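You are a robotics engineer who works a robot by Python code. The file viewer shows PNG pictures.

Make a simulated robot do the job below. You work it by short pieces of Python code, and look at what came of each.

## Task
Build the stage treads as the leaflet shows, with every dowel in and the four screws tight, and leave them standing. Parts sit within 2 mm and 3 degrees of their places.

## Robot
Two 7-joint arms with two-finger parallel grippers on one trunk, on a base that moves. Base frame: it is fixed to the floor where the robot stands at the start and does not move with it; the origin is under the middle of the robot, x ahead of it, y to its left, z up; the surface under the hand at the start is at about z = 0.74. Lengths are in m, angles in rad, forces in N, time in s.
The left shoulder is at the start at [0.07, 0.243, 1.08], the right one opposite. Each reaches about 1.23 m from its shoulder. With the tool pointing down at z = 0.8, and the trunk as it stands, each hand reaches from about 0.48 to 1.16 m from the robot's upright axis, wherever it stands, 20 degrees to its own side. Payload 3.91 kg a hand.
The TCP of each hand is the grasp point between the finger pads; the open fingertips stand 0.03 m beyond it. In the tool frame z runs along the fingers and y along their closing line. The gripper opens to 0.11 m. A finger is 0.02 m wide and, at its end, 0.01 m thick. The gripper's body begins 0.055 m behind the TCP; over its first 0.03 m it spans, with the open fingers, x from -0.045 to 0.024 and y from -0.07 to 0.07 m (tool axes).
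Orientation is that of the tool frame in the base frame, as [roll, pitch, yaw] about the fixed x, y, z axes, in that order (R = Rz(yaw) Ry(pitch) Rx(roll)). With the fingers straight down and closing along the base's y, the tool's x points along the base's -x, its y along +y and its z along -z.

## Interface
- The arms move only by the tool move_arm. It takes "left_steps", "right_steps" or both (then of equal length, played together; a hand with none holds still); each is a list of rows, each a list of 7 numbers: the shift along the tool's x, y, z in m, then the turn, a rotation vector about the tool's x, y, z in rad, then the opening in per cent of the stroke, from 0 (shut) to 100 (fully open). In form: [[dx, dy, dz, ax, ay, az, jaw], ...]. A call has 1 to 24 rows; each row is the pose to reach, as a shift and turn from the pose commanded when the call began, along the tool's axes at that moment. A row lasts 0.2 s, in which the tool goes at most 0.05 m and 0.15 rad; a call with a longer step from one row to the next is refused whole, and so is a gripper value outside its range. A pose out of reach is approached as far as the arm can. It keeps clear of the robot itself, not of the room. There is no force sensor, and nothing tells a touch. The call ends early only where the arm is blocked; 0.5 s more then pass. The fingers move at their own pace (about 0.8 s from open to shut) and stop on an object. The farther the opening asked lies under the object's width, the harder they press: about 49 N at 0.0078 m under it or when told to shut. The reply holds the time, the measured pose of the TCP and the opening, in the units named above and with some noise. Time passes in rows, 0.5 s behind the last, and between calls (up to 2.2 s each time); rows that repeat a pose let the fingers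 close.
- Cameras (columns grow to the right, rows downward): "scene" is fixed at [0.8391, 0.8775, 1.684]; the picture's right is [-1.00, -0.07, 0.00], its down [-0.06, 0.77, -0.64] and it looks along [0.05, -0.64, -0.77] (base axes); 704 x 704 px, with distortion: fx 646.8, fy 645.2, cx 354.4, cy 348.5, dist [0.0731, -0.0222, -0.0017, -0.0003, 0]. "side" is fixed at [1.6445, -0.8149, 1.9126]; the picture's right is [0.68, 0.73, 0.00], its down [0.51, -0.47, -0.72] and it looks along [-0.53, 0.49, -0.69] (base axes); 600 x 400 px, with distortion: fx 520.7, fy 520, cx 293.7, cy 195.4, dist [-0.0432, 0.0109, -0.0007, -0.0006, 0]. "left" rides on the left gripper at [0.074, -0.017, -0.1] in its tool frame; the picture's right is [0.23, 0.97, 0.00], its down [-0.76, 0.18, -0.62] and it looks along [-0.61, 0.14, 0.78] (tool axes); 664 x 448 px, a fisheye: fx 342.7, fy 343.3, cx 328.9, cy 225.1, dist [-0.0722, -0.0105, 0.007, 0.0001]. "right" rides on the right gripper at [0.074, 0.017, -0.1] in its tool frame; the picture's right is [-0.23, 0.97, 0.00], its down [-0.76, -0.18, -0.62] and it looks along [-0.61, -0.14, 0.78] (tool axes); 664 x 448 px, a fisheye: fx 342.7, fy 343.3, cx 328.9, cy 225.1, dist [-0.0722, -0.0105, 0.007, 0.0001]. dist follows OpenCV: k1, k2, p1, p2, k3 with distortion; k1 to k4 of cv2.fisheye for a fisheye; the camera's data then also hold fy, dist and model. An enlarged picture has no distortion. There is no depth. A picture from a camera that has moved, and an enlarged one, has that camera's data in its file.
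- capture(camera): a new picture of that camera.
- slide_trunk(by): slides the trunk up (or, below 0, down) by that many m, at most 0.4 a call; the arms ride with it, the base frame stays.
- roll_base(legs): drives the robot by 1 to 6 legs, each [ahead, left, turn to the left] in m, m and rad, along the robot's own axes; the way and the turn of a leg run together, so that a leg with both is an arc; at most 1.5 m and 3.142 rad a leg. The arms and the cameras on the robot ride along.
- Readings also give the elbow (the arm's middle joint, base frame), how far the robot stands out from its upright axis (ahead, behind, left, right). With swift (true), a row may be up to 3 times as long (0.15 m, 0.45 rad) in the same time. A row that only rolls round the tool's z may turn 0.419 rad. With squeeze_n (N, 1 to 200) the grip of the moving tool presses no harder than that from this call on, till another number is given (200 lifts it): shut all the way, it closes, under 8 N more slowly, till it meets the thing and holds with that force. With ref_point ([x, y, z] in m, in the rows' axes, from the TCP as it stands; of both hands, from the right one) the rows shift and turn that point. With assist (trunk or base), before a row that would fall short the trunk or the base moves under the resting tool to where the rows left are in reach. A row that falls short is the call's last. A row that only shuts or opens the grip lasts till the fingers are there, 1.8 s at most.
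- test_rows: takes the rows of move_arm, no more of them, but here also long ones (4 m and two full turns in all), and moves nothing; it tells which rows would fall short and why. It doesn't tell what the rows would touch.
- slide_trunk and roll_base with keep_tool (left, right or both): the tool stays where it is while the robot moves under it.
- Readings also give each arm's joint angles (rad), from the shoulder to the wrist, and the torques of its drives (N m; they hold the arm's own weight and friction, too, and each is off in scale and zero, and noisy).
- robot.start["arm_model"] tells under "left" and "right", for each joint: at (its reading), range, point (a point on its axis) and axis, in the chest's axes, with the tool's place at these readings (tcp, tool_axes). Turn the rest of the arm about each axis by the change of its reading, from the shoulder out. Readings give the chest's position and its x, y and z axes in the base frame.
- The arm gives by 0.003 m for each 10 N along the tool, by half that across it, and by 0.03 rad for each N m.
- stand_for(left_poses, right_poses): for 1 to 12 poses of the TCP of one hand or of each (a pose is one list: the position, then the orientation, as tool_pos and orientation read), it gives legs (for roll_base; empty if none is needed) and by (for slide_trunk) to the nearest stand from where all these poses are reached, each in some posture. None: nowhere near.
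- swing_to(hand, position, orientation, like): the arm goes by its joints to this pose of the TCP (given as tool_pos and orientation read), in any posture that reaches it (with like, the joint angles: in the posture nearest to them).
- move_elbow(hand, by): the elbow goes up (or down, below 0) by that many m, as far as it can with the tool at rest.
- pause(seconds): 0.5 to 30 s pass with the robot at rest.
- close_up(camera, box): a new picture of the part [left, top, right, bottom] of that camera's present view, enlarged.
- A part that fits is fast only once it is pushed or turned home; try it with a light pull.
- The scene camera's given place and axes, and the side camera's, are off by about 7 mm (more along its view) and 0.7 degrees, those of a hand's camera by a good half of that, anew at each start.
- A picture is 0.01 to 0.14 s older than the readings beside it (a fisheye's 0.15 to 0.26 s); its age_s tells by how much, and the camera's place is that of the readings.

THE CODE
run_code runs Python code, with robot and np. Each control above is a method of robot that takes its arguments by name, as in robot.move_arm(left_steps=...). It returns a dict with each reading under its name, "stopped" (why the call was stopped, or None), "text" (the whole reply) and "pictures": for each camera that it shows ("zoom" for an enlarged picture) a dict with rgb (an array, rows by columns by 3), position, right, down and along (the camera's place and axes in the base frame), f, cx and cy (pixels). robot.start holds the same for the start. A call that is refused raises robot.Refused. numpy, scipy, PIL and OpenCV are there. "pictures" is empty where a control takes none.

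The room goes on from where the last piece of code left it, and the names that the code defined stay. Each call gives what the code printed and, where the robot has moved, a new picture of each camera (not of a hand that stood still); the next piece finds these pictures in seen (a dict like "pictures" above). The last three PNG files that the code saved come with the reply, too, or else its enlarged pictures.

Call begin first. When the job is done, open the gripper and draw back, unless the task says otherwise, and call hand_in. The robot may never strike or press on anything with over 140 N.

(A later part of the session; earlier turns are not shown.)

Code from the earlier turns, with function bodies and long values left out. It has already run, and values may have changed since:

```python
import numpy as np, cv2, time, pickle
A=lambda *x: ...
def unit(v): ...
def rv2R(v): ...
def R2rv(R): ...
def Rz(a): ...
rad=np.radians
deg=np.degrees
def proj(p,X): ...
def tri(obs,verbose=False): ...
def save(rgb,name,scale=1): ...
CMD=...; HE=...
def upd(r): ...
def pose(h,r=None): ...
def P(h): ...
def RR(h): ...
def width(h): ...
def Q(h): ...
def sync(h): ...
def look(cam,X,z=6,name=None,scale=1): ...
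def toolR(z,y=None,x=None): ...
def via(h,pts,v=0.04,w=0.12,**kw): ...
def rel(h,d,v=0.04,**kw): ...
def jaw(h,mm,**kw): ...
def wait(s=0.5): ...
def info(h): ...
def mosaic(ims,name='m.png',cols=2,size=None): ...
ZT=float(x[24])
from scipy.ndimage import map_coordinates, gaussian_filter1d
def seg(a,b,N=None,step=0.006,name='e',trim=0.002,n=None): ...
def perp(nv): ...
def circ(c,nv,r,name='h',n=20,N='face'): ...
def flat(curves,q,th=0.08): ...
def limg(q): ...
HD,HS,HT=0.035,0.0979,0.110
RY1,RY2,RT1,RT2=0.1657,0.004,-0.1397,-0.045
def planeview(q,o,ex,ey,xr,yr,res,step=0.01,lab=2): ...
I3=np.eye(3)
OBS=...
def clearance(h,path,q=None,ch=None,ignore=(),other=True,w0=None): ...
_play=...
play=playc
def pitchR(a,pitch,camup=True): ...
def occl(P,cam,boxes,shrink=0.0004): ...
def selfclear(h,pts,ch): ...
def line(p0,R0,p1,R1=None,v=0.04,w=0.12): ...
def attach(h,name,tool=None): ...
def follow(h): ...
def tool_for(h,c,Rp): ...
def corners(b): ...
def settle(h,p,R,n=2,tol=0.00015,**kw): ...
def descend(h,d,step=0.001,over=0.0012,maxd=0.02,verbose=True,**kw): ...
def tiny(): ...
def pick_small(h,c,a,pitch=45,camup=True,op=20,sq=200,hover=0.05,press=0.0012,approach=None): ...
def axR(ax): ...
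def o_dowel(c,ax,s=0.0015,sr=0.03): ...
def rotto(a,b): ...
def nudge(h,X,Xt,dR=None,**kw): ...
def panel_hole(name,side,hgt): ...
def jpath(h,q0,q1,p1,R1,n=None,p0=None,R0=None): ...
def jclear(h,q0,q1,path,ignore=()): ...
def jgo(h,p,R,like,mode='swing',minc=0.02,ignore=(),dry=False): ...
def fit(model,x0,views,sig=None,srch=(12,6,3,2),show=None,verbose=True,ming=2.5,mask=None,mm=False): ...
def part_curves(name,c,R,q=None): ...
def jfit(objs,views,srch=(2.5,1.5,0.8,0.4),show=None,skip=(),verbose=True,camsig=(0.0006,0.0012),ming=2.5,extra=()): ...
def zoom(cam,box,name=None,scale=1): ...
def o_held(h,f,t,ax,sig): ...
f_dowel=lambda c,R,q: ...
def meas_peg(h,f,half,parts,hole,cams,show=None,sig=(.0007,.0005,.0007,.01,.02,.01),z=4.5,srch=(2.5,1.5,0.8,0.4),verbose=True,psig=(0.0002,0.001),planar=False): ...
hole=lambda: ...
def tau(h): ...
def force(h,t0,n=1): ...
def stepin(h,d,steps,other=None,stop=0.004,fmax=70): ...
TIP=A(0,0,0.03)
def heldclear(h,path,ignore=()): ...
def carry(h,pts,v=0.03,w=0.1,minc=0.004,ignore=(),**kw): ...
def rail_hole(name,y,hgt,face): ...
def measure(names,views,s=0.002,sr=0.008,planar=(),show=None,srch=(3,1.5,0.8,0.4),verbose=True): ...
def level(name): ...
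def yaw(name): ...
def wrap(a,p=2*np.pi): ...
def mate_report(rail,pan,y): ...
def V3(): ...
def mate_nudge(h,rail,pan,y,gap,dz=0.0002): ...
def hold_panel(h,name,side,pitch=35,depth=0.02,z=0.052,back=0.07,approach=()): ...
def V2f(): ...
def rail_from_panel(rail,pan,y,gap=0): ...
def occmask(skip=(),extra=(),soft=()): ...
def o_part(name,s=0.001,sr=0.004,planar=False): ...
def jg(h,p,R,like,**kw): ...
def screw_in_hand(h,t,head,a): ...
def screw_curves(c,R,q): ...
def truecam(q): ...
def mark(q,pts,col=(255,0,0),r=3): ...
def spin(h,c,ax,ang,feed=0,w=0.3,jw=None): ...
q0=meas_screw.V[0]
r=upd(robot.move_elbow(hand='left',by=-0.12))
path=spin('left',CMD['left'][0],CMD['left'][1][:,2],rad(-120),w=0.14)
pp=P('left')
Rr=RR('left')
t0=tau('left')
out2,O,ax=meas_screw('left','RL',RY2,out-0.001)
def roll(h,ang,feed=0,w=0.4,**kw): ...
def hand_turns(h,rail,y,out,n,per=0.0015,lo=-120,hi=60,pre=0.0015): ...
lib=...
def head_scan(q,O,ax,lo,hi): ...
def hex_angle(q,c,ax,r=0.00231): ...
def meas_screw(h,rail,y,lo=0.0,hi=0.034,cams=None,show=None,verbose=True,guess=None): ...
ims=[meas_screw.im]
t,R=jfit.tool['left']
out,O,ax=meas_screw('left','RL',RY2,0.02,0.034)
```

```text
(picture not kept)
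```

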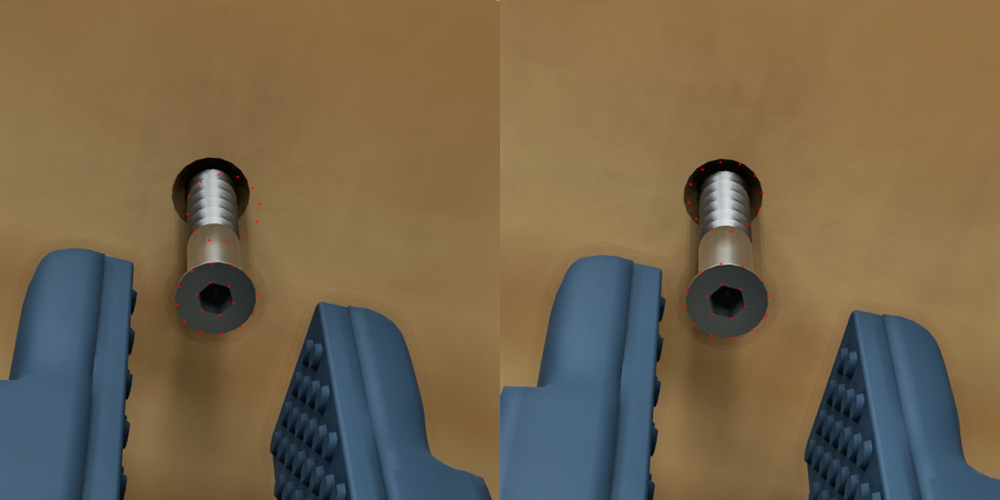

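```python
tiny()
lib=r'''
def release_panel(h,name,side):
    H,ax=panel_hole(name,side,HD); jaw(h,40,safe=False); rel(h,-ax*0.065+A(0,0,0.02),v=0.02,touch=[name])
'''
open('lib2.py','a').write(lib); exec(lib)
release_panel('right','P2',-1); via('right',[([0.78,-0.25,1.02],None),([0.80,-0.62,1.08],pitchR(np.pi/2,35))])
via('left',[(CMD['left'][0]-ax*0.03+A(0,0,0.03),None),([0.70,0.48,1.05],pitchR(-np.pi/2,35),100)])
X=A(0.616,-0.202,0.87); qs=look('scene',X,6); qd=look('side',X,6); qr=look('right',X,5)
def blob(q,X,r,cond):
    uv=proj(q,X); im=q['rgb'].astype(float); yy,xx=np.mgrid[:im.shape[0],:im.shape[1]]; m=cond(im)&(np.hypot(xx-uv[0],yy-uv[1])<r); return A(xx[m].mean(),yy[m].mean()),m.sum()
white=lambda im:(im.min(2)>170)
top=A(0.616,-0.2025,ZT+0.138); obs=[(q,blob(q,top,25,white)[0]) for q in(qd,qr)]; print(obs[0][1],obs[1][1],tri(obs))
mosaic([mark(q,[top,A(0.618,-0.2005,ZT+0.069)]) for q in(qs,qd,qr)],'a.png',cols=3,size=520); info('right')
```

```text
[296.0833 192.7639] [391.4863 295.3562] (array([ 0.6168, -0.2027,  0.8748]), array([0.0006, 0.0006]))
right p [ 0.8001 -0.6229  1.0778] z [-0.     0.819 -0.574] x [0.001 0.574 0.819] w 39.8 err [ 0.1 -2.9 -2.2] [ 0.  1. -0.] q [ 1.58  1.22 -1.64  0.97 -0.6   1.74 -1.76] elb [ 0.32 -0.62  1.22]
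at 572 s; pictures: scene, right, left, side, t.png, a.png
```

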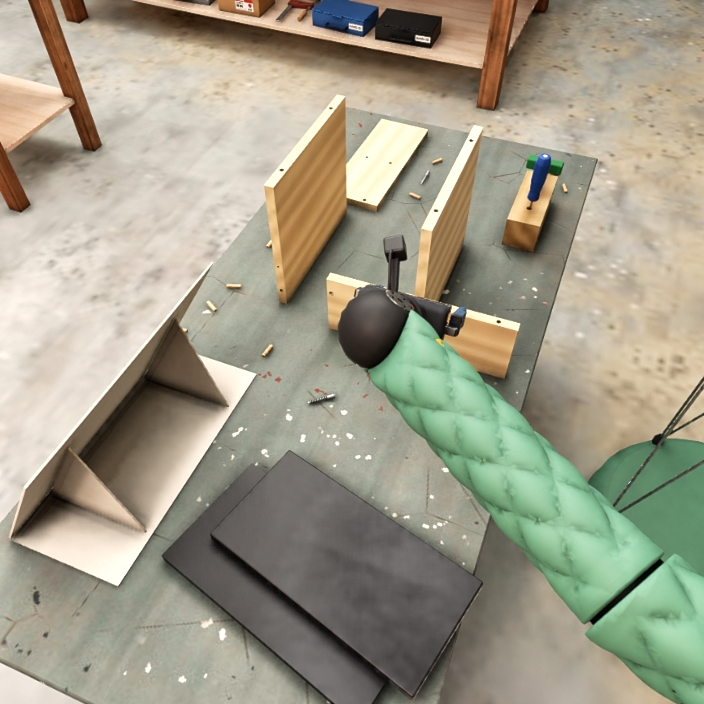

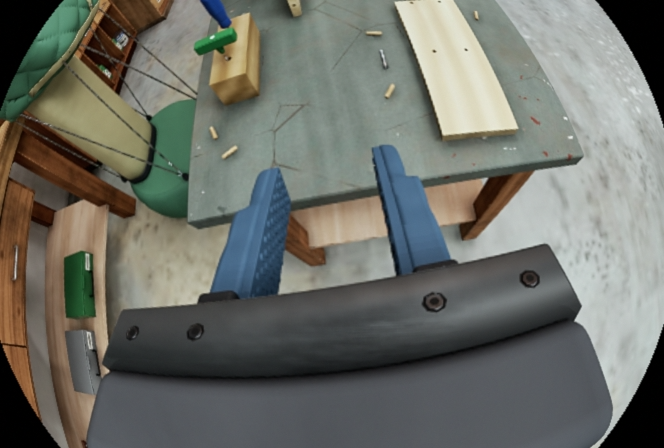

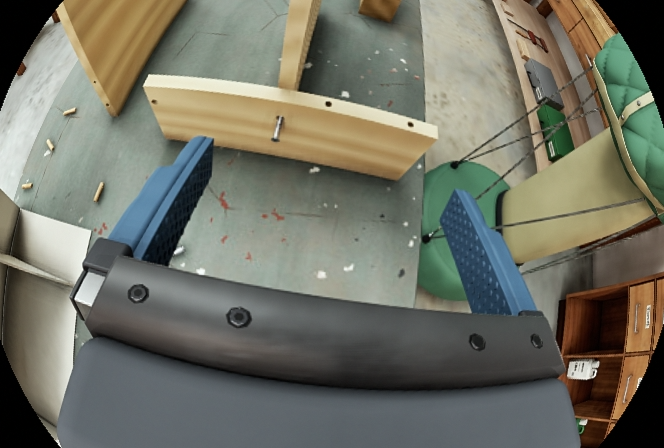

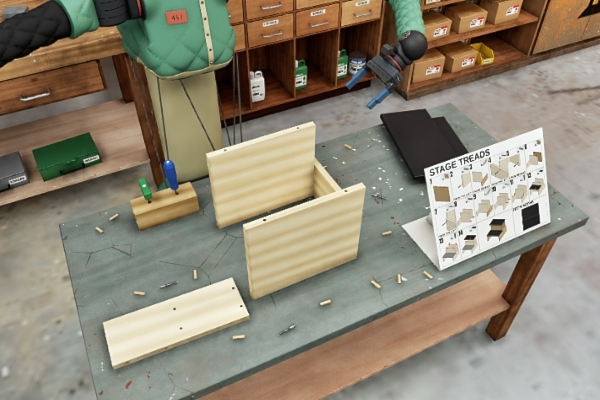

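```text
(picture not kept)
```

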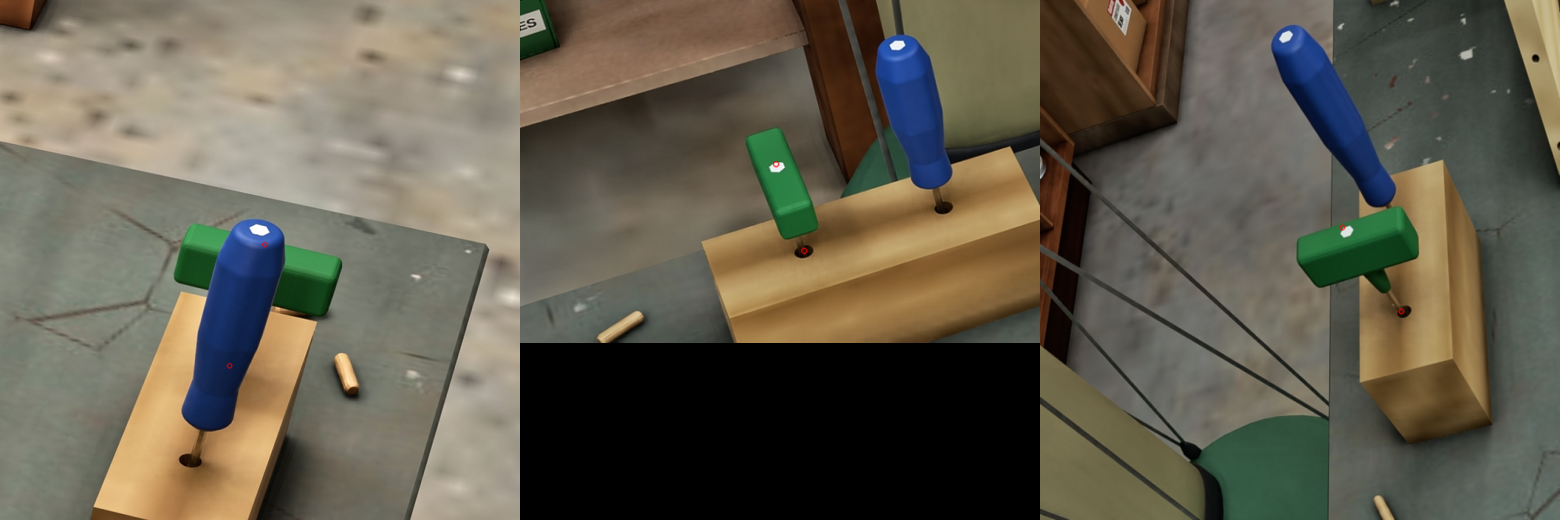

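```python
tiny()
TTOP=A(0.6168,-0.2027,0.8750); zt=unit(A(0.0008,0.0012,-0.07)); R=toolR(zt,x=Rz(rad(-1.7))@A(0,-1,0)); pg=TTOP+zt*0.012-zt*0.005
via('left',[([0.62,0.30,1.12],pitchR(-np.pi/2,50)),([0.60,-0.05,1.10],R),(pg-zt*0.12,R)]); info('left')
sync('left'); settle('left',pg-zt*0.06,R); info('left')
q=look('left',TTOP,3); mosaic([mark(q,[TTOP]),look('side',TTOP+A(0,0,0.01),6)],'a.png',size=500)
```

```text
left p [ 0.6196 -0.208   0.9849] z [ 0.012  0.025 -1.   ] x [-0.026 -0.999 -0.025] w 110.1 err [ 4.1 -3.4 -3.1] [ 8. -1.  3.] q [ 1.49 -0.05 -1.56  1.65 -1.67  1.61  0.11] elb [0.64 0.3  1.18]
left p [ 0.6166 -0.203   0.9289] z [ 0.012  0.019 -1.   ] x [-0.036 -0.999 -0.019] w 110.1 err [-1.9  0.7  1. ] [-2.  5. -5.] q [ 1.44 -0.04 -1.61  1.65 -1.72  1.56  0.09] elb [0.63 0.3  1.15]
at 579 s; pictures: scene, left, side, t.png, a.png
```

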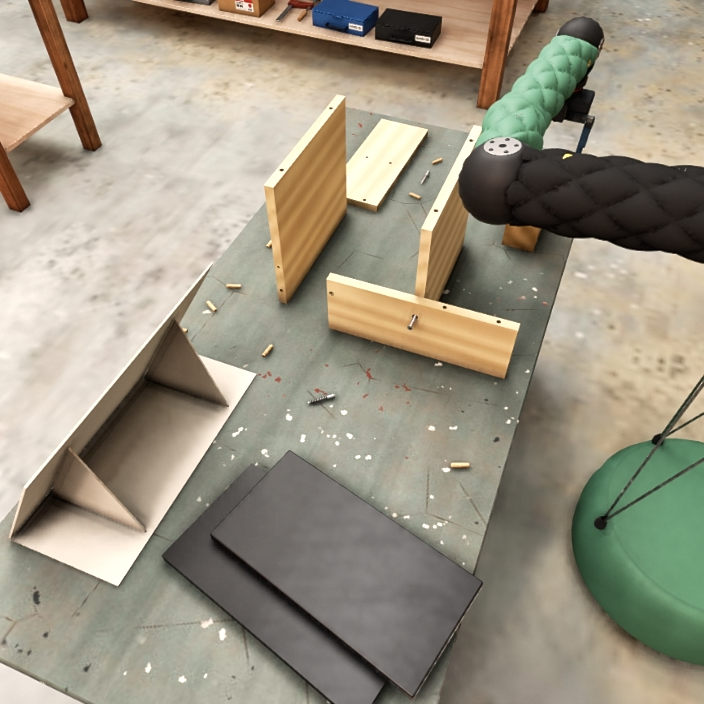

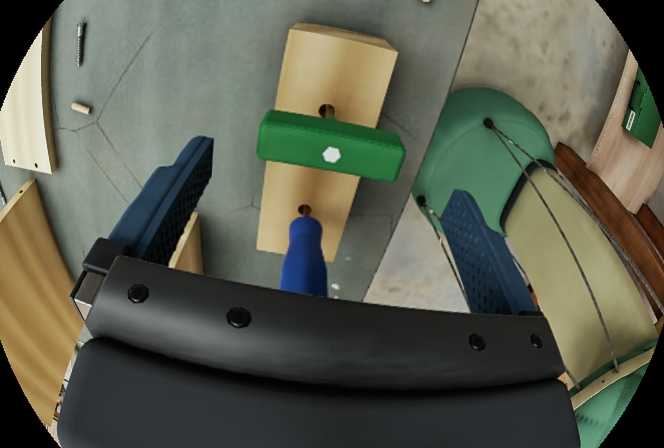

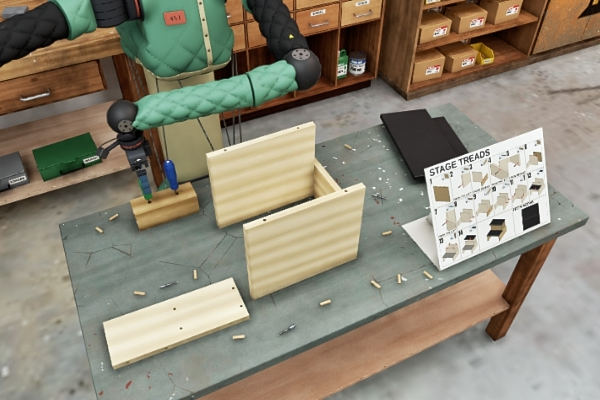

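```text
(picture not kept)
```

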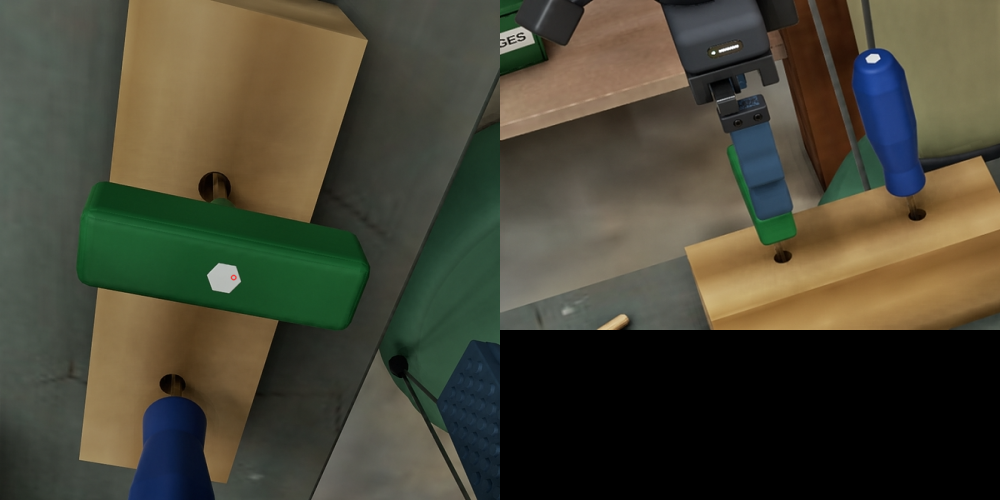

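```python
tiny()
rel('left',zt*0.06+A(0.0017,0,0),v=0.015,ignore=['green']); jaw('left',0,safe=False,squeeze_n=200); info('left'); TGRIP=pose('left'); TQ=Q('left')
rel('left',-zt*0.10,v=0.015,ignore=['green']); GREEN=OBS.pop('green'); info('left')
via('left',[([0.62,-0.2,1.17],None),([0.60,0.05,1.18],pitchR(-np.pi/2,60)),([0.66,0.42,1.10],pitchR(-np.pi/2,30)),([0.72,0.52,0.95],pitchR(-np.pi/2,0))]); wait(); info('left')
p,R=pose('left'); V=[look('left',p+R[:,2]*0.09,6),look('scene',p+R[:,2]*0.06,6),look('side',p+R[:,2]*0.06,6)]
im1=planeview(V[1],p,R[:,2],R[:,1],(-0.02,0.14),(-0.045,0.045),0.00017); im2=planeview(V[2],p,R[:,2],-R[:,0],(-0.02,0.14),(-0.02,0.02),0.00017)
im=np.vstack([im1,im2]); im3=cv2.resize(V[0]['rgb'],(600,600)); M=np.zeros((im.shape[0],im.shape[1]+600,3),np.uint8); M[:,:im.shape[1]]=im; M[:600,im.shape[1]:]=im3; save(M,'a.png')
```

```text
left p [ 0.6215 -0.2019  0.8706] z [ 0.017  0.019 -1.   ] x [-0.035 -0.999 -0.02 ] w 75.5 err [0.6 0.8 2.7] [-1. -0. -4.] q [ 1.39 -0.04 -1.67  1.62 -1.78  1.5   0.08] elb [0.63 0.3  1.12]
left p [ 0.618  -0.2042  0.9685] z [ 0.013  0.018 -1.   ] x [-0.036 -0.999 -0.018] w 75.5 err [-1.7  0.2  0.6] [-3.  4. -5.] q [ 1.48 -0.04 -1.58  1.66 -1.68  1.59  0.1 ] elb [0.63 0.3  1.17]
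left p [0.7232 0.5221 0.9485] z [-0.004 -1.     0.   ] x [-0.  0.  1.] w 75.5 err [ 3.2  2.1 -1.5] [-0. -0. -4.] q [ 0.5   1.16 -0.7   1.66 -0.33  1.23 -1.7 ] elb [0.24 0.85 1.02]
at 591 s; pictures: scene, left, side, t.png, a.png
```

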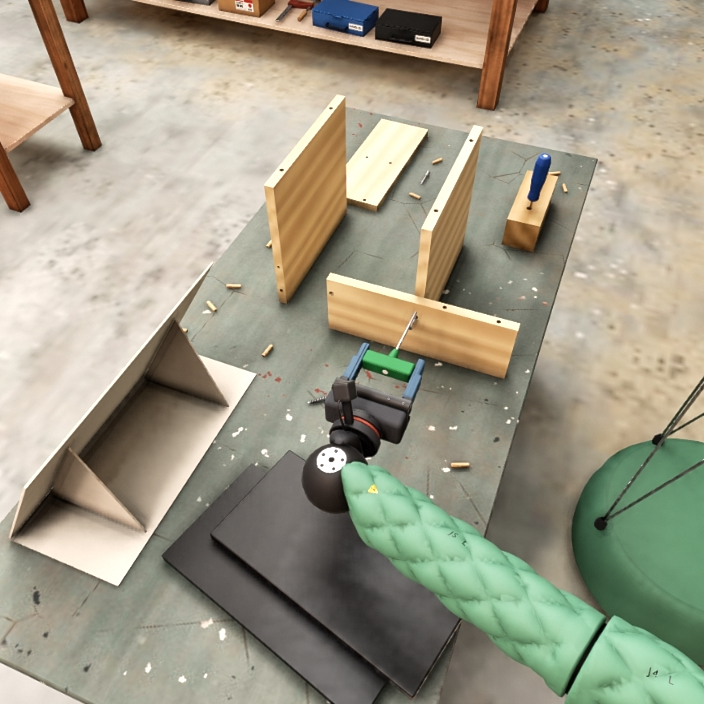

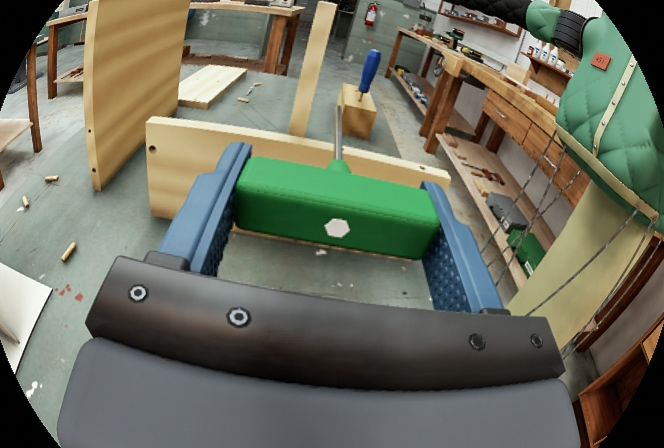

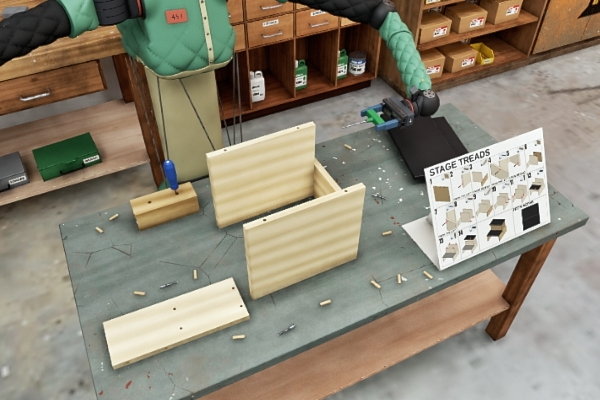

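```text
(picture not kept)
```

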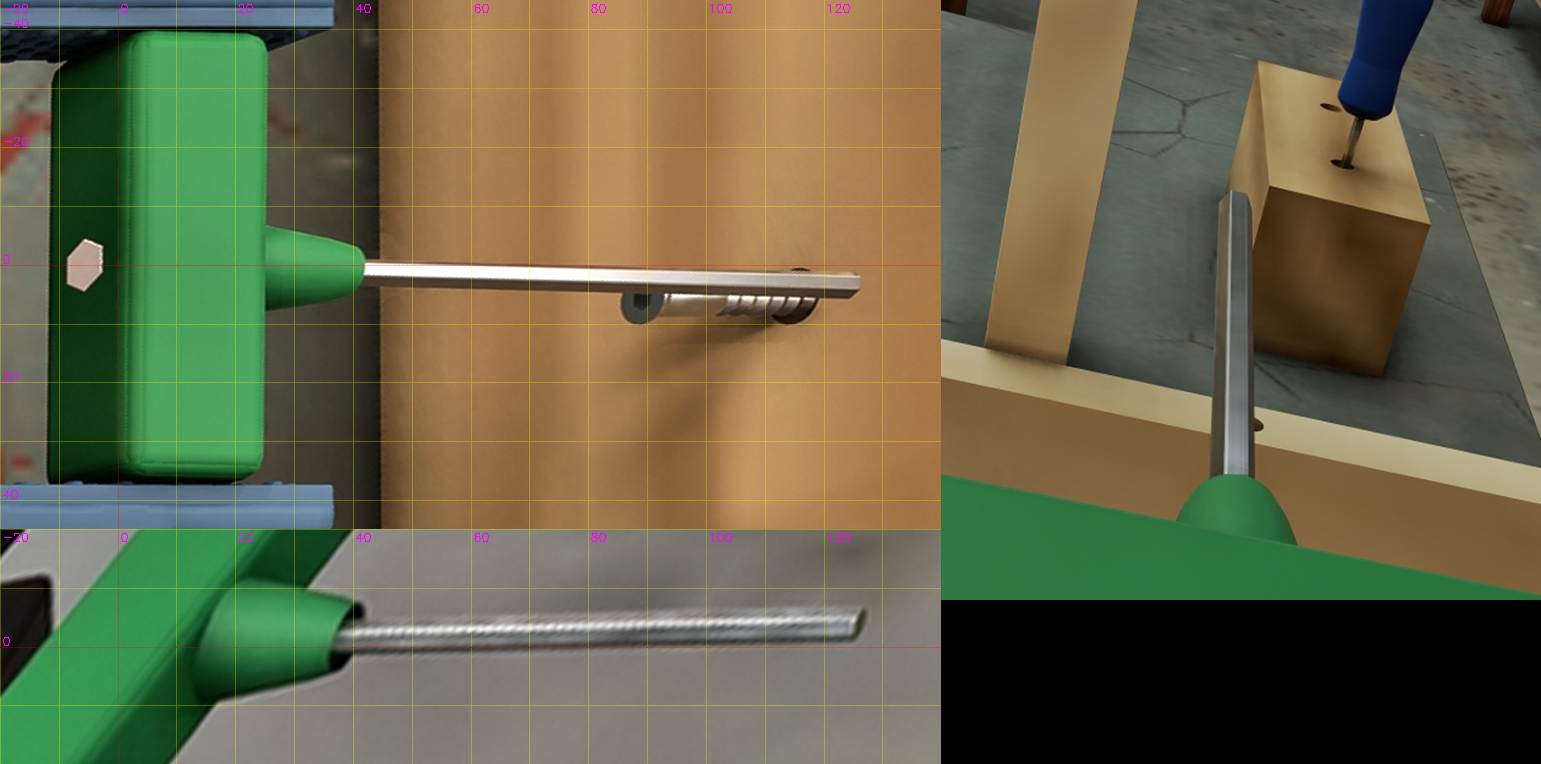

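```python
lib=r'''
def key_curves(c,R,q,af=0.0039,L=0.078):
    """c tip centre; R[:,2] along the shaft to the tip; corners at angles 30+60k from R[:,0]"""
    ax=R[:,2]; r=af/2/0.866; cv=[]; dirs=lambda a:np.cos(a)*R[:,0]+np.sin(a)*R[:,1]
    for k in range(6):
        a=rad(30+60*k); P0=c+r*dirs(a); cv.append(seg(P0-ax*L,P0,[dirs(a-rad(30)),dirs(a+rad(30))],n=16,trim=0.001,name='k'))
        e=seg(P0,c+r*dirs(a+rad(60)),[ax,dirs(a+rad(30))],n=4,trim=0.0004,name='k'); cv.append(e)
    return cv
KEY={}
def o_key(h,sig):
    p,R=pose(h); return dict(f=key_curves,c=p+R@KEY[h][0],R=R@KEY[h][1],sig=sig,B=R,hand=h)
def set_key(h,c,Rk):
    t,R=jfit.tool[h]; KEY[h]=(R.T@(c-t),R.T@Rk)
'''
open('lib2.py','a').write(lib); exec(lib)
p,R=pose('left'); obs=[]
Xs=p+R[:,2]*0.1252+R[:,1]*0.0034; Xd=p+R[:,2]*0.1255+R[:,0]*0.0039
tipW=tri([(V[1],proj(V[1],Xs)),(V[2],proj(V[2],Xd)),(V[0],A(295*664/600,200*664/600))]); print(tipW,R.T@(tipW[0]-p))
Xs=p+R[:,2]*0.042+R[:,1]*0.0016; Xd=p+R[:,2]*0.04+R[:,0]*0.001
b=tri([(V[1],proj(V[1],Xs)),(V[2],proj(V[2],Xd))]); print(b,R.T@(b[0]-p))
KEY['left']=(R.T@(tipW[0]-p),rotto([0,0,1],R.T@(tipW[0]-b[0])))
(c,Rk),=jfit([o_key('left',[.001,.001,.001,.02,.02,.05])],V,srch=(1,0.6,0.4,0.3),show='a.png'); set_key('left',c,Rk); print(KEY['left'][0],R2rv(KEY['left'][1])*1000)
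hold_panel('right','P2',-1,depth=0.018,approach=[([0.77,-0.25,1.02],pitchR(np.pi/2,35))])
```

```text
(array([0.7197, 0.3982, 0.9505]), array([0.0009, 0.0006, 0.0009])) [0.002  0.0031 0.1239]
(array([0.7219, 0.4818, 0.9495]), array([0.001, 0.001])) [0.001  0.0012 0.0403]
inl [(64, 76), (65, 75), (71, 88)] | d [0.1, -0.2, 0.2, -4.6, -6.7, -14.9] [-0.7, 0.4, -1.3, 0.6, -0.0, -0.5] | sd [0.17, 0.07, 0.5] [0.13, 0.49, 0.24]
[0.0021 0.0029 0.124 ] [-27.1302   6.344  -15.0485]
right p [ 0.7422 -0.0181  0.7917] z [-0.003  0.817 -0.576] x [0.001 0.576 0.817] w 17.9 err [0. 0. 0.] [0. 0. 0.] q [ 1.3   0.9  -1.82  1.78 -0.79  0.57 -1.38] elb [ 0.44 -0.53  1.11]
at 599 s; pictures: scene, right, left, side, a.png
```

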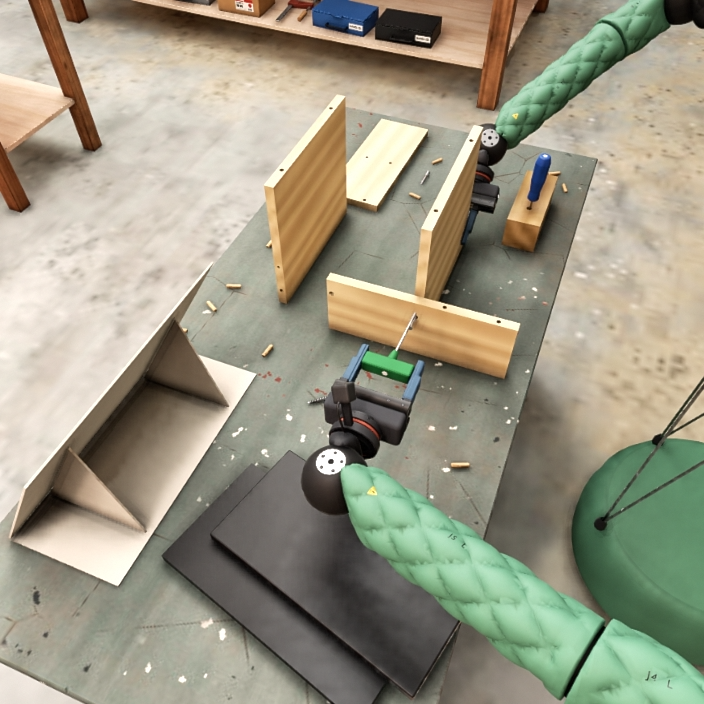

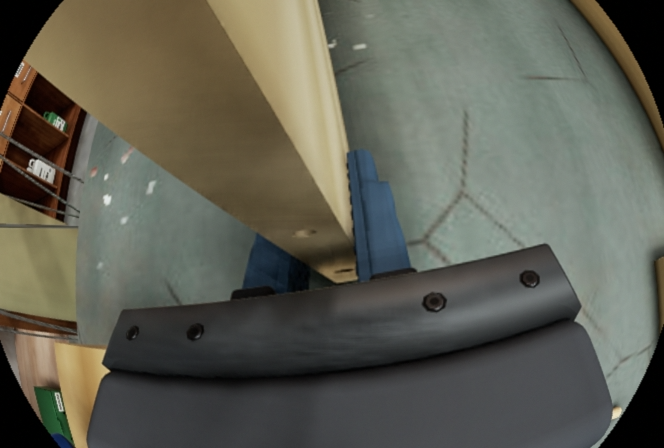

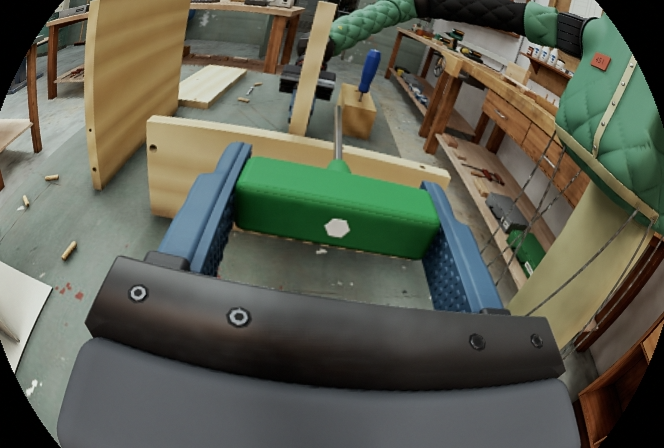

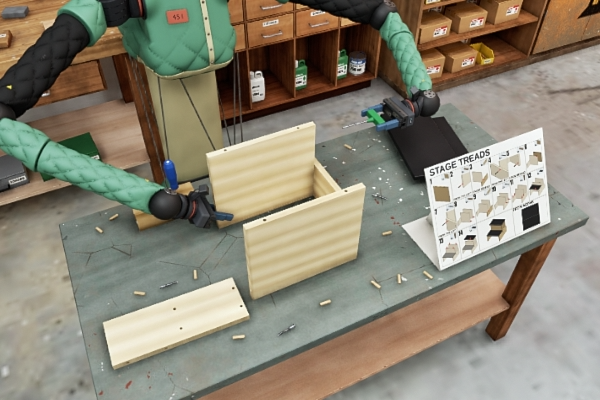

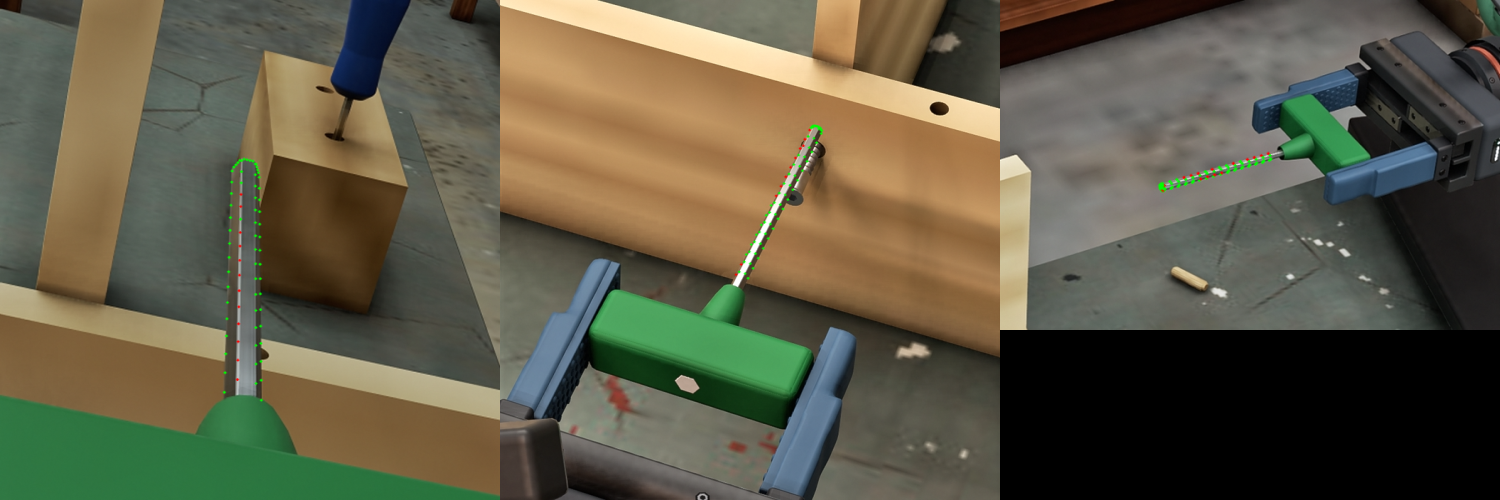

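```python
tiny()
lib=r'''
def hexframe(ax,phi):
    """frame with z=ax whose corners (30+60k from x) lie at phi (deg, cw from up)"""
    up=unit(A(0,0,1)-ax*ax[2]); rt=np.cross(ax,up); a=rad(phi-30); x=np.cos(a)*up+np.sin(a)*rt; return np.stack([x,np.cross(ax,x),ax],1)
def hexphi(R):
    ax=R[:,2]; up=unit(A(0,0,1)-ax*ax[2]); rt=np.cross(ax,up); return deg(np.arctan2(R[:,0]@rt,R[:,0]@up))+30
RHEAD=0.0049; SAF=0.0040
def head_curves(c,R,q):
    ax=R[:,2]; front=(q['position']-c)@(-ax)>0; cv=[circ(c,-ax,RHEAD,n=36,N=None)]; r=SAF/2/0.866; dirs=lambda a:np.cos(a)*R[:,0]+np.sin(a)*R[:,1]
    if not front:
        d=q['position']-cv[0]['P']; cv[0]['mask']=((cv[0]['P']-c)*d).sum(1)>0
    for k in range(6):
        a=rad(30+60*k); e=seg(c+r*dirs(a),c+r*dirs(a+rad(60)),[-ax],n=4,trim=0.0004,name='x'); e['mask']=np.full(4,q['cam'] in HE); cv.append(e)
    return cv
def keyboxes(h):
    p,R=pose(h); c=p+R@KEY[h][0]; Rk=R@KEY[h][1]
    return [(c-Rk[:,2]*0.045,Rk,(0.0052,0.0056,0.0905)),(c-Rk[:,2]*0.118,Rk,(0.023,0.08,0.027)),(c-Rk[:,2]*0.095,Rk,(0.016,0.016,0.024))]
def masked(f,boxes):
    def g(c,R,q):
        cv=f(c,R,q)
        for e in cv: e['mask']=e.get('mask',True)&~occl(e['P'],g.cam(q),boxes,0)
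        return cv
    g.cam=lambda q:q['position']; return g
SC={}
def meas_key(h,rail,y,cams,show=None,verbose=True,ksig=0.0001,wide=False,osig=0.0005,srch=(1.6,1.0,0.5,0.3),hsig=0.05):
    O,ax=rail_hole(rail,y,HS,1); hd=O-ax*SC['out']; kb=keyboxes(h); V=[look(c,hd,6) for c in cams]
    if wide: V.append(look(h,O,2.2))
    Rh=hexframe(ax,SC['phi']); oh=dict(f=masked(head_curves,kb),c=hd,R=Rh,B=Rh,sig=[.00025,.00025,osig,.005,.005,hsig])
    op=o_part(rail,0.0005,0.001,planar=True); op['f']=masked(op['f'],kb+[(O-ax*SC['out']/2,Rh,(0.009,0.009,max(SC['out'],1e-4)))])
    ok=o_key(h,[ksig,ksig,ksig,ksig*10,ksig*10,0.01]); ok['f']=masked(key_curves,kb[1:])
    (kc,kR),(hc,hR),(c,Rp)=jfit([ok,oh,op],V,srch=srch,show=show,verbose=False); OBS[rail]=(c,Rp,OBS[rail][2]); O,ax=rail_hole(rail,y,HS,1)
    set_key(h,kc,kR); SC['out']=-(hc-O)@ax; SC['phi']=hexphi(hR)%60; d=kc-hc; meas_key.V=V
    dphi=wrap(hexphi(kR)-hexphi(hR),60)
    if verbose: print('tip-head',(d*1000).round(2),'out %.2f phi %.1f dphi %.1f'%(SC['out']*1000,SC['phi'],dphi),'tilt',(np.cross(ax,kR[:,2])*1000).round(0),fit.inl,'key',(KEY[h][0]*1000).round(1))
    return kc,kR,hc,ax,dphi
def key_pose(h,tip,Rk):
    R=Rk@KEY[h][1].T; return A(tip)-R@KEY[h][0],R
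'''
open('lib2.py','a').write(lib); exec(lib)
measure(['RL','P2'],V2f(),planar=['RL','P2'],verbose=False); mate_report('RL','P2',RY2)
SC.update(out=0.0293,phi=32.); O,ax=rail_hole('RL',RY2,HS,1); pt,Rt=key_pose('left',O-ax*(SC['out']+0.005),hexframe(ax,32))
via('left',[(pt-ax*0.01+A(0,0,0.05),Rt),(pt-ax*0.008,Rt)]); sync('left'); settle('left',pt,Rt); info('left')
kc,kR,hc,ax,dphi=meas_key('left','RL',RY2,['left','scene','side'],wide=True,show='a.png',ksig=0.0004)
```

```text
RL P2 rail-panel dowel [ 0.02 -0.08  0.  ] screw [ 0.02 -0.08  0.  ] yaw -0.4 z [0. 0. 0. 0.] [0. 0. 0. 0.]
left p [0.7419 0.4639 0.8381] z [ 0.026 -1.    -0.004] x [-0.05  -0.005  0.999] w 75.5 err [ 0.1 -0.3  1.5] [-3.  1. -5.] q [ 0.47  1.01 -0.75  1.57 -0.43  1.17 -1.83] elb [0.27 0.8  0.95]
tip-head [-0.38  7.01  3.18] out 29.41 phi 31.9 dphi 0.0 tilt [ 3.  0. -3.] [(94, 100), (134, 143), (85, 108), (218, 251)] key [  2.4   2.7 123.7]
at 603 s; pictures: scene, left, side, t.png, a.png
```

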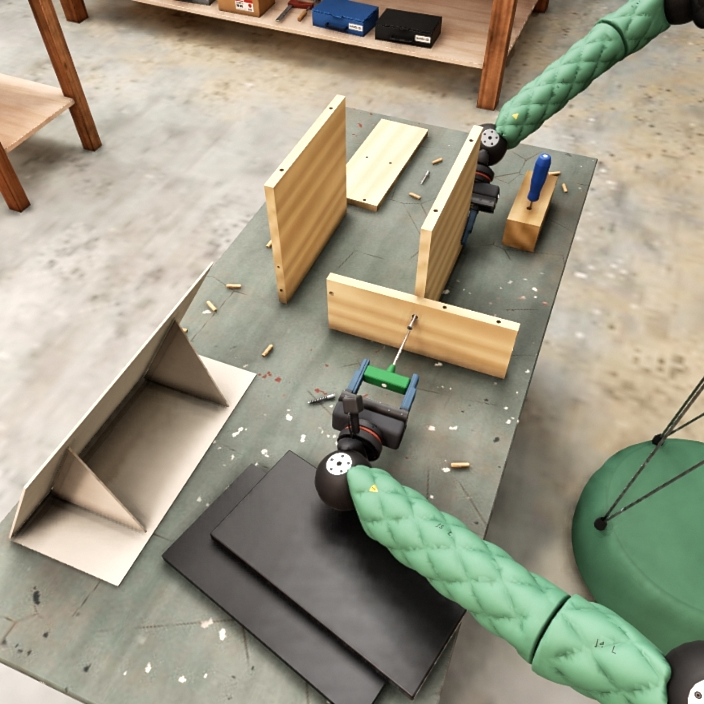

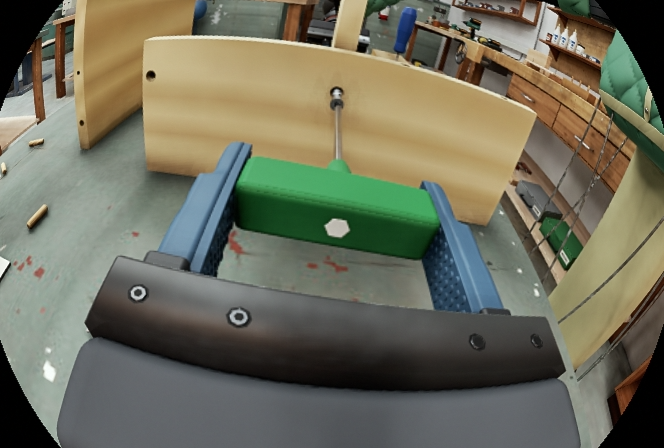

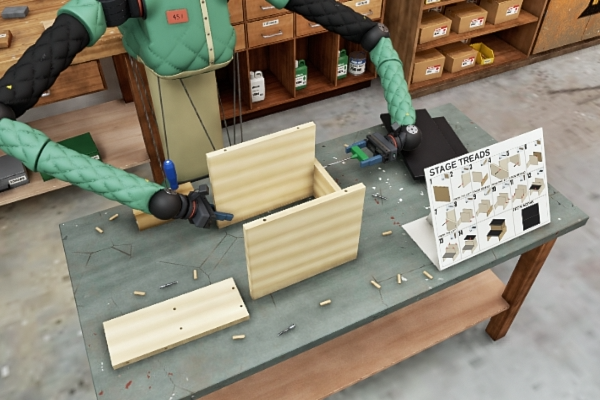

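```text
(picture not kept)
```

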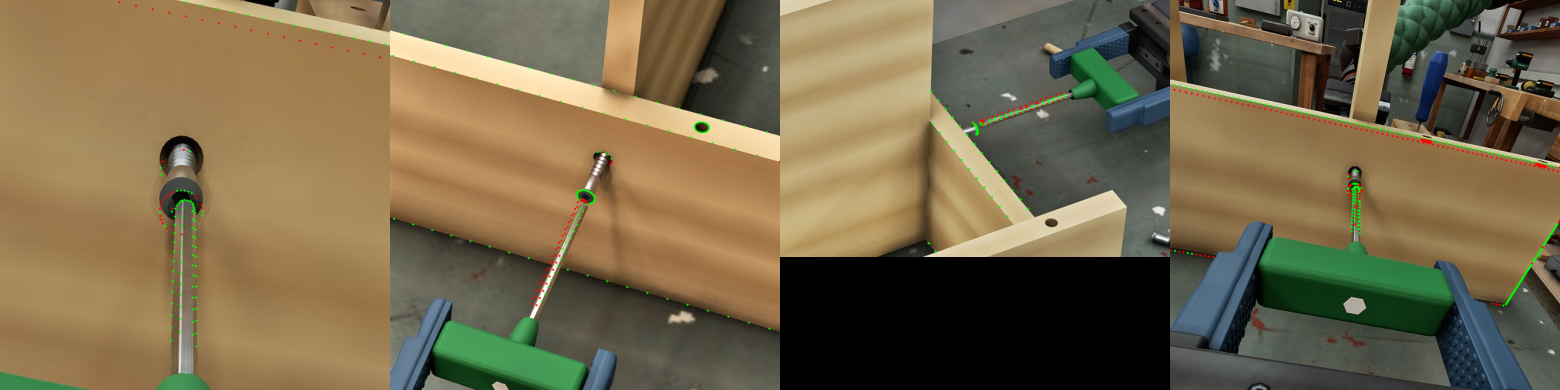

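```python
lib=r'''
def gradimg(q,s=1.2):
    if '_g' not in q:
        I=cv2.GaussianBlur(limg(q),(0,0),s); q['_g']=np.concatenate([cv2.Sobel(I,cv2.CV_32F,1,0,ksize=3),cv2.Sobel(I,cv2.CV_32F,0,1,ksize=3)],2)/8
    return q['_g']
def shift_score(q,curves,mask,offs,cap=5.):
    P,T,vis,nm=flat(curves,q); vis=vis&mask(P,q); uv=proj(q,P); H,W=q['rgb'].shape[:2]
    vis&=(uv[:,0]>8)&(uv[:,0]<W-8)&(uv[:,1]>8)&(uv[:,1]<H-8)&(((P-q['position'])@q['along'])>0.01)
    if vis.sum()<3: return np.zeros(len(offs))
    P,T,uv=P[vis],T[vis],uv[vis]; t=proj(q,P+T*1e-4)-uv; t/=np.linalg.norm(t,axis=1)[:,None]+1e-12; G=gradimg(q)
    U=proj(q,(P[None]+offs[:,None]).reshape(-1,3)).reshape(len(offs),-1,2).astype(np.float32)
    gx=cv2.remap(np.ascontiguousarray(G[...,:3]),U[...,0],U[...,1],cv2.INTER_LINEAR); gy=cv2.remap(np.ascontiguousarray(G[...,3:]),U[...,0],U[...,1],cv2.INTER_LINEAR)
    g=np.linalg.norm(-t[None,:,1,None]*gx+t[None,:,0,None]*gy,axis=2)/1.732
    return (cap*np.tanh(g/cap)).sum(1)
def coarse_hand(h,objs,views,mask,rng=0.003):
    g=np.arange(-rng,rng+1e-6,0.0005); E=np.stack(np.meshgrid(g,g,g),-1).reshape(-1,3)
    def sc(E):
        s=-0.5*(np.linalg.norm(E,axis=1)/0.001)**2*2
        for q in views:
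            if q['cam']==h:
                cv=[c for o in objs if o.get('hand')!=h for c in o['f'](o['c'],o['R'],q)]
                if cv: s=s+shift_score(q,cv,mask,-E)
            elif q['cam'] not in HE:
                cv=[c for o in objs if o.get('hand')==h for c in o['f'](o['c'],o['R'],q)]
                if cv: s=s+shift_score(q,cv,mask,E)
        return s
    s=sc(E); top=E[np.argsort(-s)[:12]]; g=np.arange(-0.0003,0.00031,0.00015); F=np.stack(np.meshgrid(g,g,g),-1).reshape(-1,3); E=(top[:,None]+F[None]).reshape(-1,3)
    return E[sc(E).argmax()]
def jfit(objs,views,srch=(2.5,1.5,0.8,0.4),show=None,skip=(),verbose=True,camsig=(0.0008,0.0015),ming=2.5,extra=(),coarse=True):
    hc=sorted(set([q['cam'] for q in views if q['cam'] in HE]+[o['hand'] for o in objs if o.get('hand')])); n=6*len(objs)
    cpos={h:P(h) for h in hc}; mask=occmask(skip,extra,[o.get('name') for o in objs])
    def world(x,k):
        o=objs[k]; c=o['c']+o.get('B',I3)@x[6*k:6*k+3]; R=rv2R(o.get('B',I3)@x[6*k+3:6*k+6])@o['R']
        if o.get('hand'):
            h=o['hand']; e=x[n+6*hc.index(h):][:6]; Re=rv2R(e[3:]); c=cpos[h]+e[:3]+Re@(c-cpos[h]); R=Re@R
        return c,R
    def model(x,q):
        out=[]
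        for k,o in enumerate(objs):
            c,R=world(x,k)
            if q['cam'] in hc:
                e=x[n+6*hc.index(q['cam']):][:6]; Re=rv2R(e[3:]); c=cpos[q['cam']]+Re.T@(c-cpos[q['cam']]-e[:3]); R=Re.T@R
            out+=o['f'](c,R,q)
        return out
    sig=np.concatenate([A(o['sig']) for o in objs]+[A([camsig[0]]*3+[camsig[1]]*3) for h in hc]); x0=np.zeros(len(sig))
    if coarse:
        for k,h in enumerate(hc): x0[n+6*k:n+6*k+3]=coarse_hand(h,objs,views,mask)
    x=fit(model,x0,views,sig=sig,srch=srch,show=show,mask=mask,verbose=False,ming=ming,mm=True); jfit.x=x; jfit.x0=x0
    if verbose: print('inl',fit.inl,'| d',*[(x[k:k+6]*1000).round(1).tolist() for k in range(0,len(x),6)],'| sd',*[(fit.sd[k:k+3]*1000).round(2).tolist() for k in range(0,len(x),6)])
    jfit.tool={h:(cpos[h]+x[n+6*k:n+6*k+3],rv2R(x[n+6*k+3:n+6*k+6])@RR(h)) for k,h in enumerate(hc)}
    return [world(x,k) for k in range(len(objs))]
'''
open('lib2.py','a').write(lib); exec(lib)
KEY['left']=(A(0.0021,0.0029,0.124),rv2R(A(-27.1,6.3,-15)/1000)); SC.update(out=0.0293,phi=32.); t0=time.time()
kc,kR,hc,ax,dphi=meas_key('left','RL',RY2,['left','scene','side'],wide=True,show='a.png',ksig=0.0004,srch=(0.9,0.6,0.4,0.3)); print(jfit.x0[-6:]*1000,jfit.x[-6:]*1000,time.time()-t0)
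```

```text
tip-head [-1.07  6.57  0.12] out 29.35 phi 32.1 dphi -0.3 tilt [ 1. -0. -0.] [(122, 133), (176, 182), (122, 133), (376, 383)] key [  2.3   2.8 123.8]
[-0.5   0.5  -2.35  0.    0.    0.  ] [-0.7496  0.2903 -2.3931  1.2782  1.046   1.1942] 12.147547483444214
at 603 s; pictures: a.png
```

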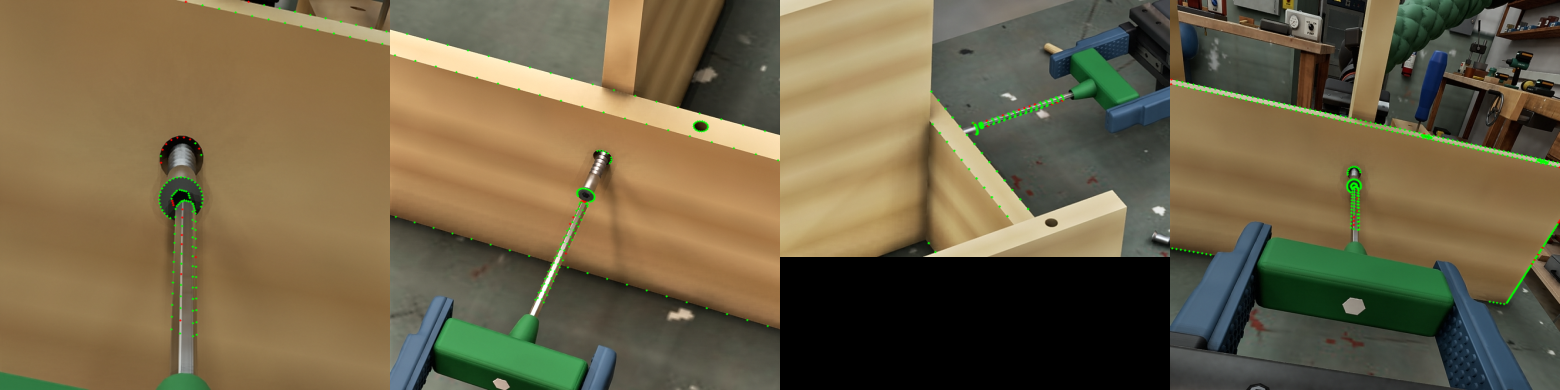

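```python
tiny()
def key_nudge(h,kc,kR,hc,ax,gap,dphi=0,tilt=True):
    dR=rv2R(-ax*rad(dphi))@(rotto(kR[:,2],ax) if tilt else I3); nudge(h,kc,hc-ax*gap,dR,v=0.005)
KS=(0.9,0.6,0.4,0.3)
key_nudge('left',kc,kR,hc,ax,0.002,dphi)
kc,kR,hc,ax,dphi=meas_key('left','RL',RY2,['left','scene','side'],srch=KS)
key_nudge('left',kc,kR,hc,ax,0.001,0,False)
kc,kR,hc,ax,dphi=meas_key('left','RL',RY2,['left','scene','side'],srch=KS); V0=meas_key.V
stepin('left',ax,[0.001]*6,'right',stop=0.005,fmax=20)
V1=[look(c,hc,6) for c in('left','scene','side')]
def crop(q,X,s=110):
    a=proj(q,X).astype(int); H,W=q['rgb'].shape[:2]; x=np.clip(a[0]-s,0,W-2*s); y=np.clip(a[1]-s,0,H-2*s); return cv2.resize(q['rgb'][y:y+2*s,x:x+2*s],(360,360),interpolation=cv2.INTER_CUBIC)
mosaic([crop(q,hc,s) for V in(V0,V1) for q,s in zip(V,(90,50,40))],'a.png',cols=3)
```

```text
tip-head [ 0.21  1.2  -0.53] out 29.33 phi 32.1 dphi -0.3 tilt [-1.  0. -0.] [(85, 98), (180, 183), (108, 127)] key [  2.3   2.7 123.7]
tip-head [-0.17  2.55  0.54] out 29.36 phi 32.1 dphi -0.4 tilt [-1.  0. -0.] [(111, 119), (177, 182), (110, 128)] key [  2.3   2.7 123.8]
cmd:adv 1.0:0.4/0.0(-0N) 2.0:1.9/0.0(1N) 3.0:1.9/0.1(4N) 4.0:1.5/0.2(5N) 5.0:3.1/1.2(7N) 6.0:3.3/1.4(8N) lateral [-0.2  0.  -1.8]
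at 607 s; pictures: scene, left, side, t.png, a.png
```

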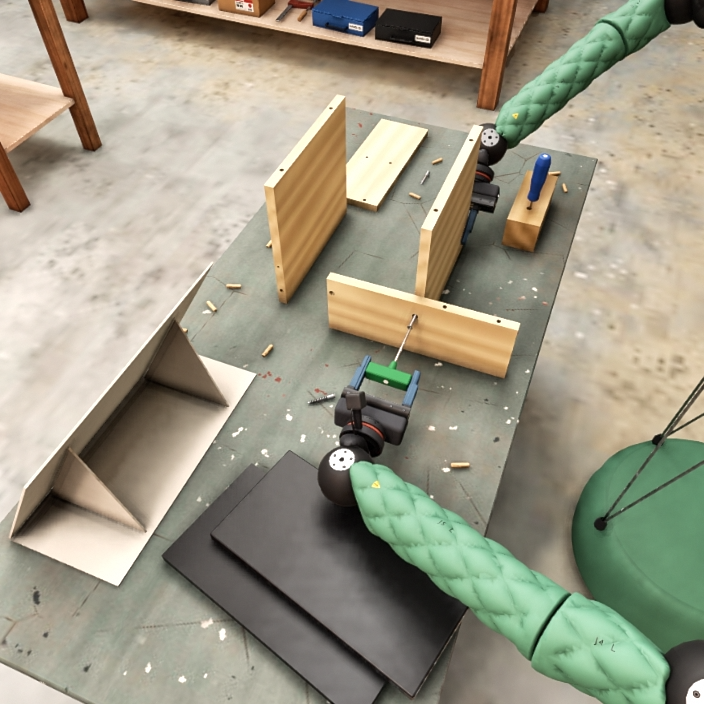

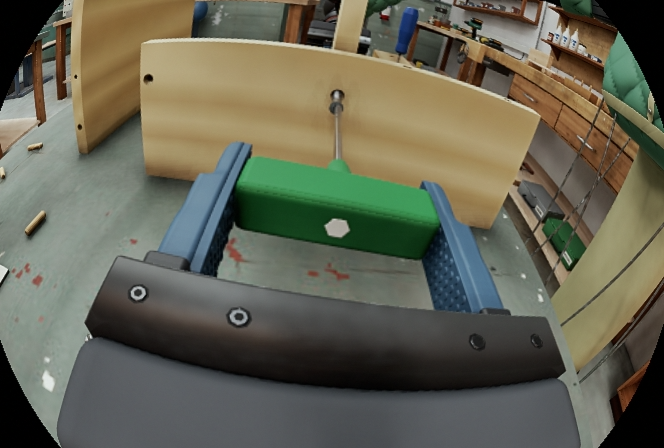

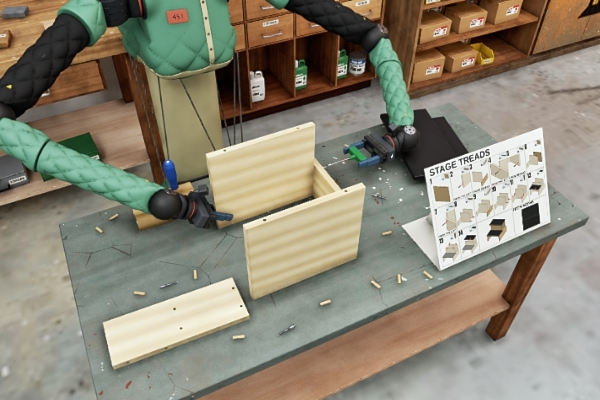

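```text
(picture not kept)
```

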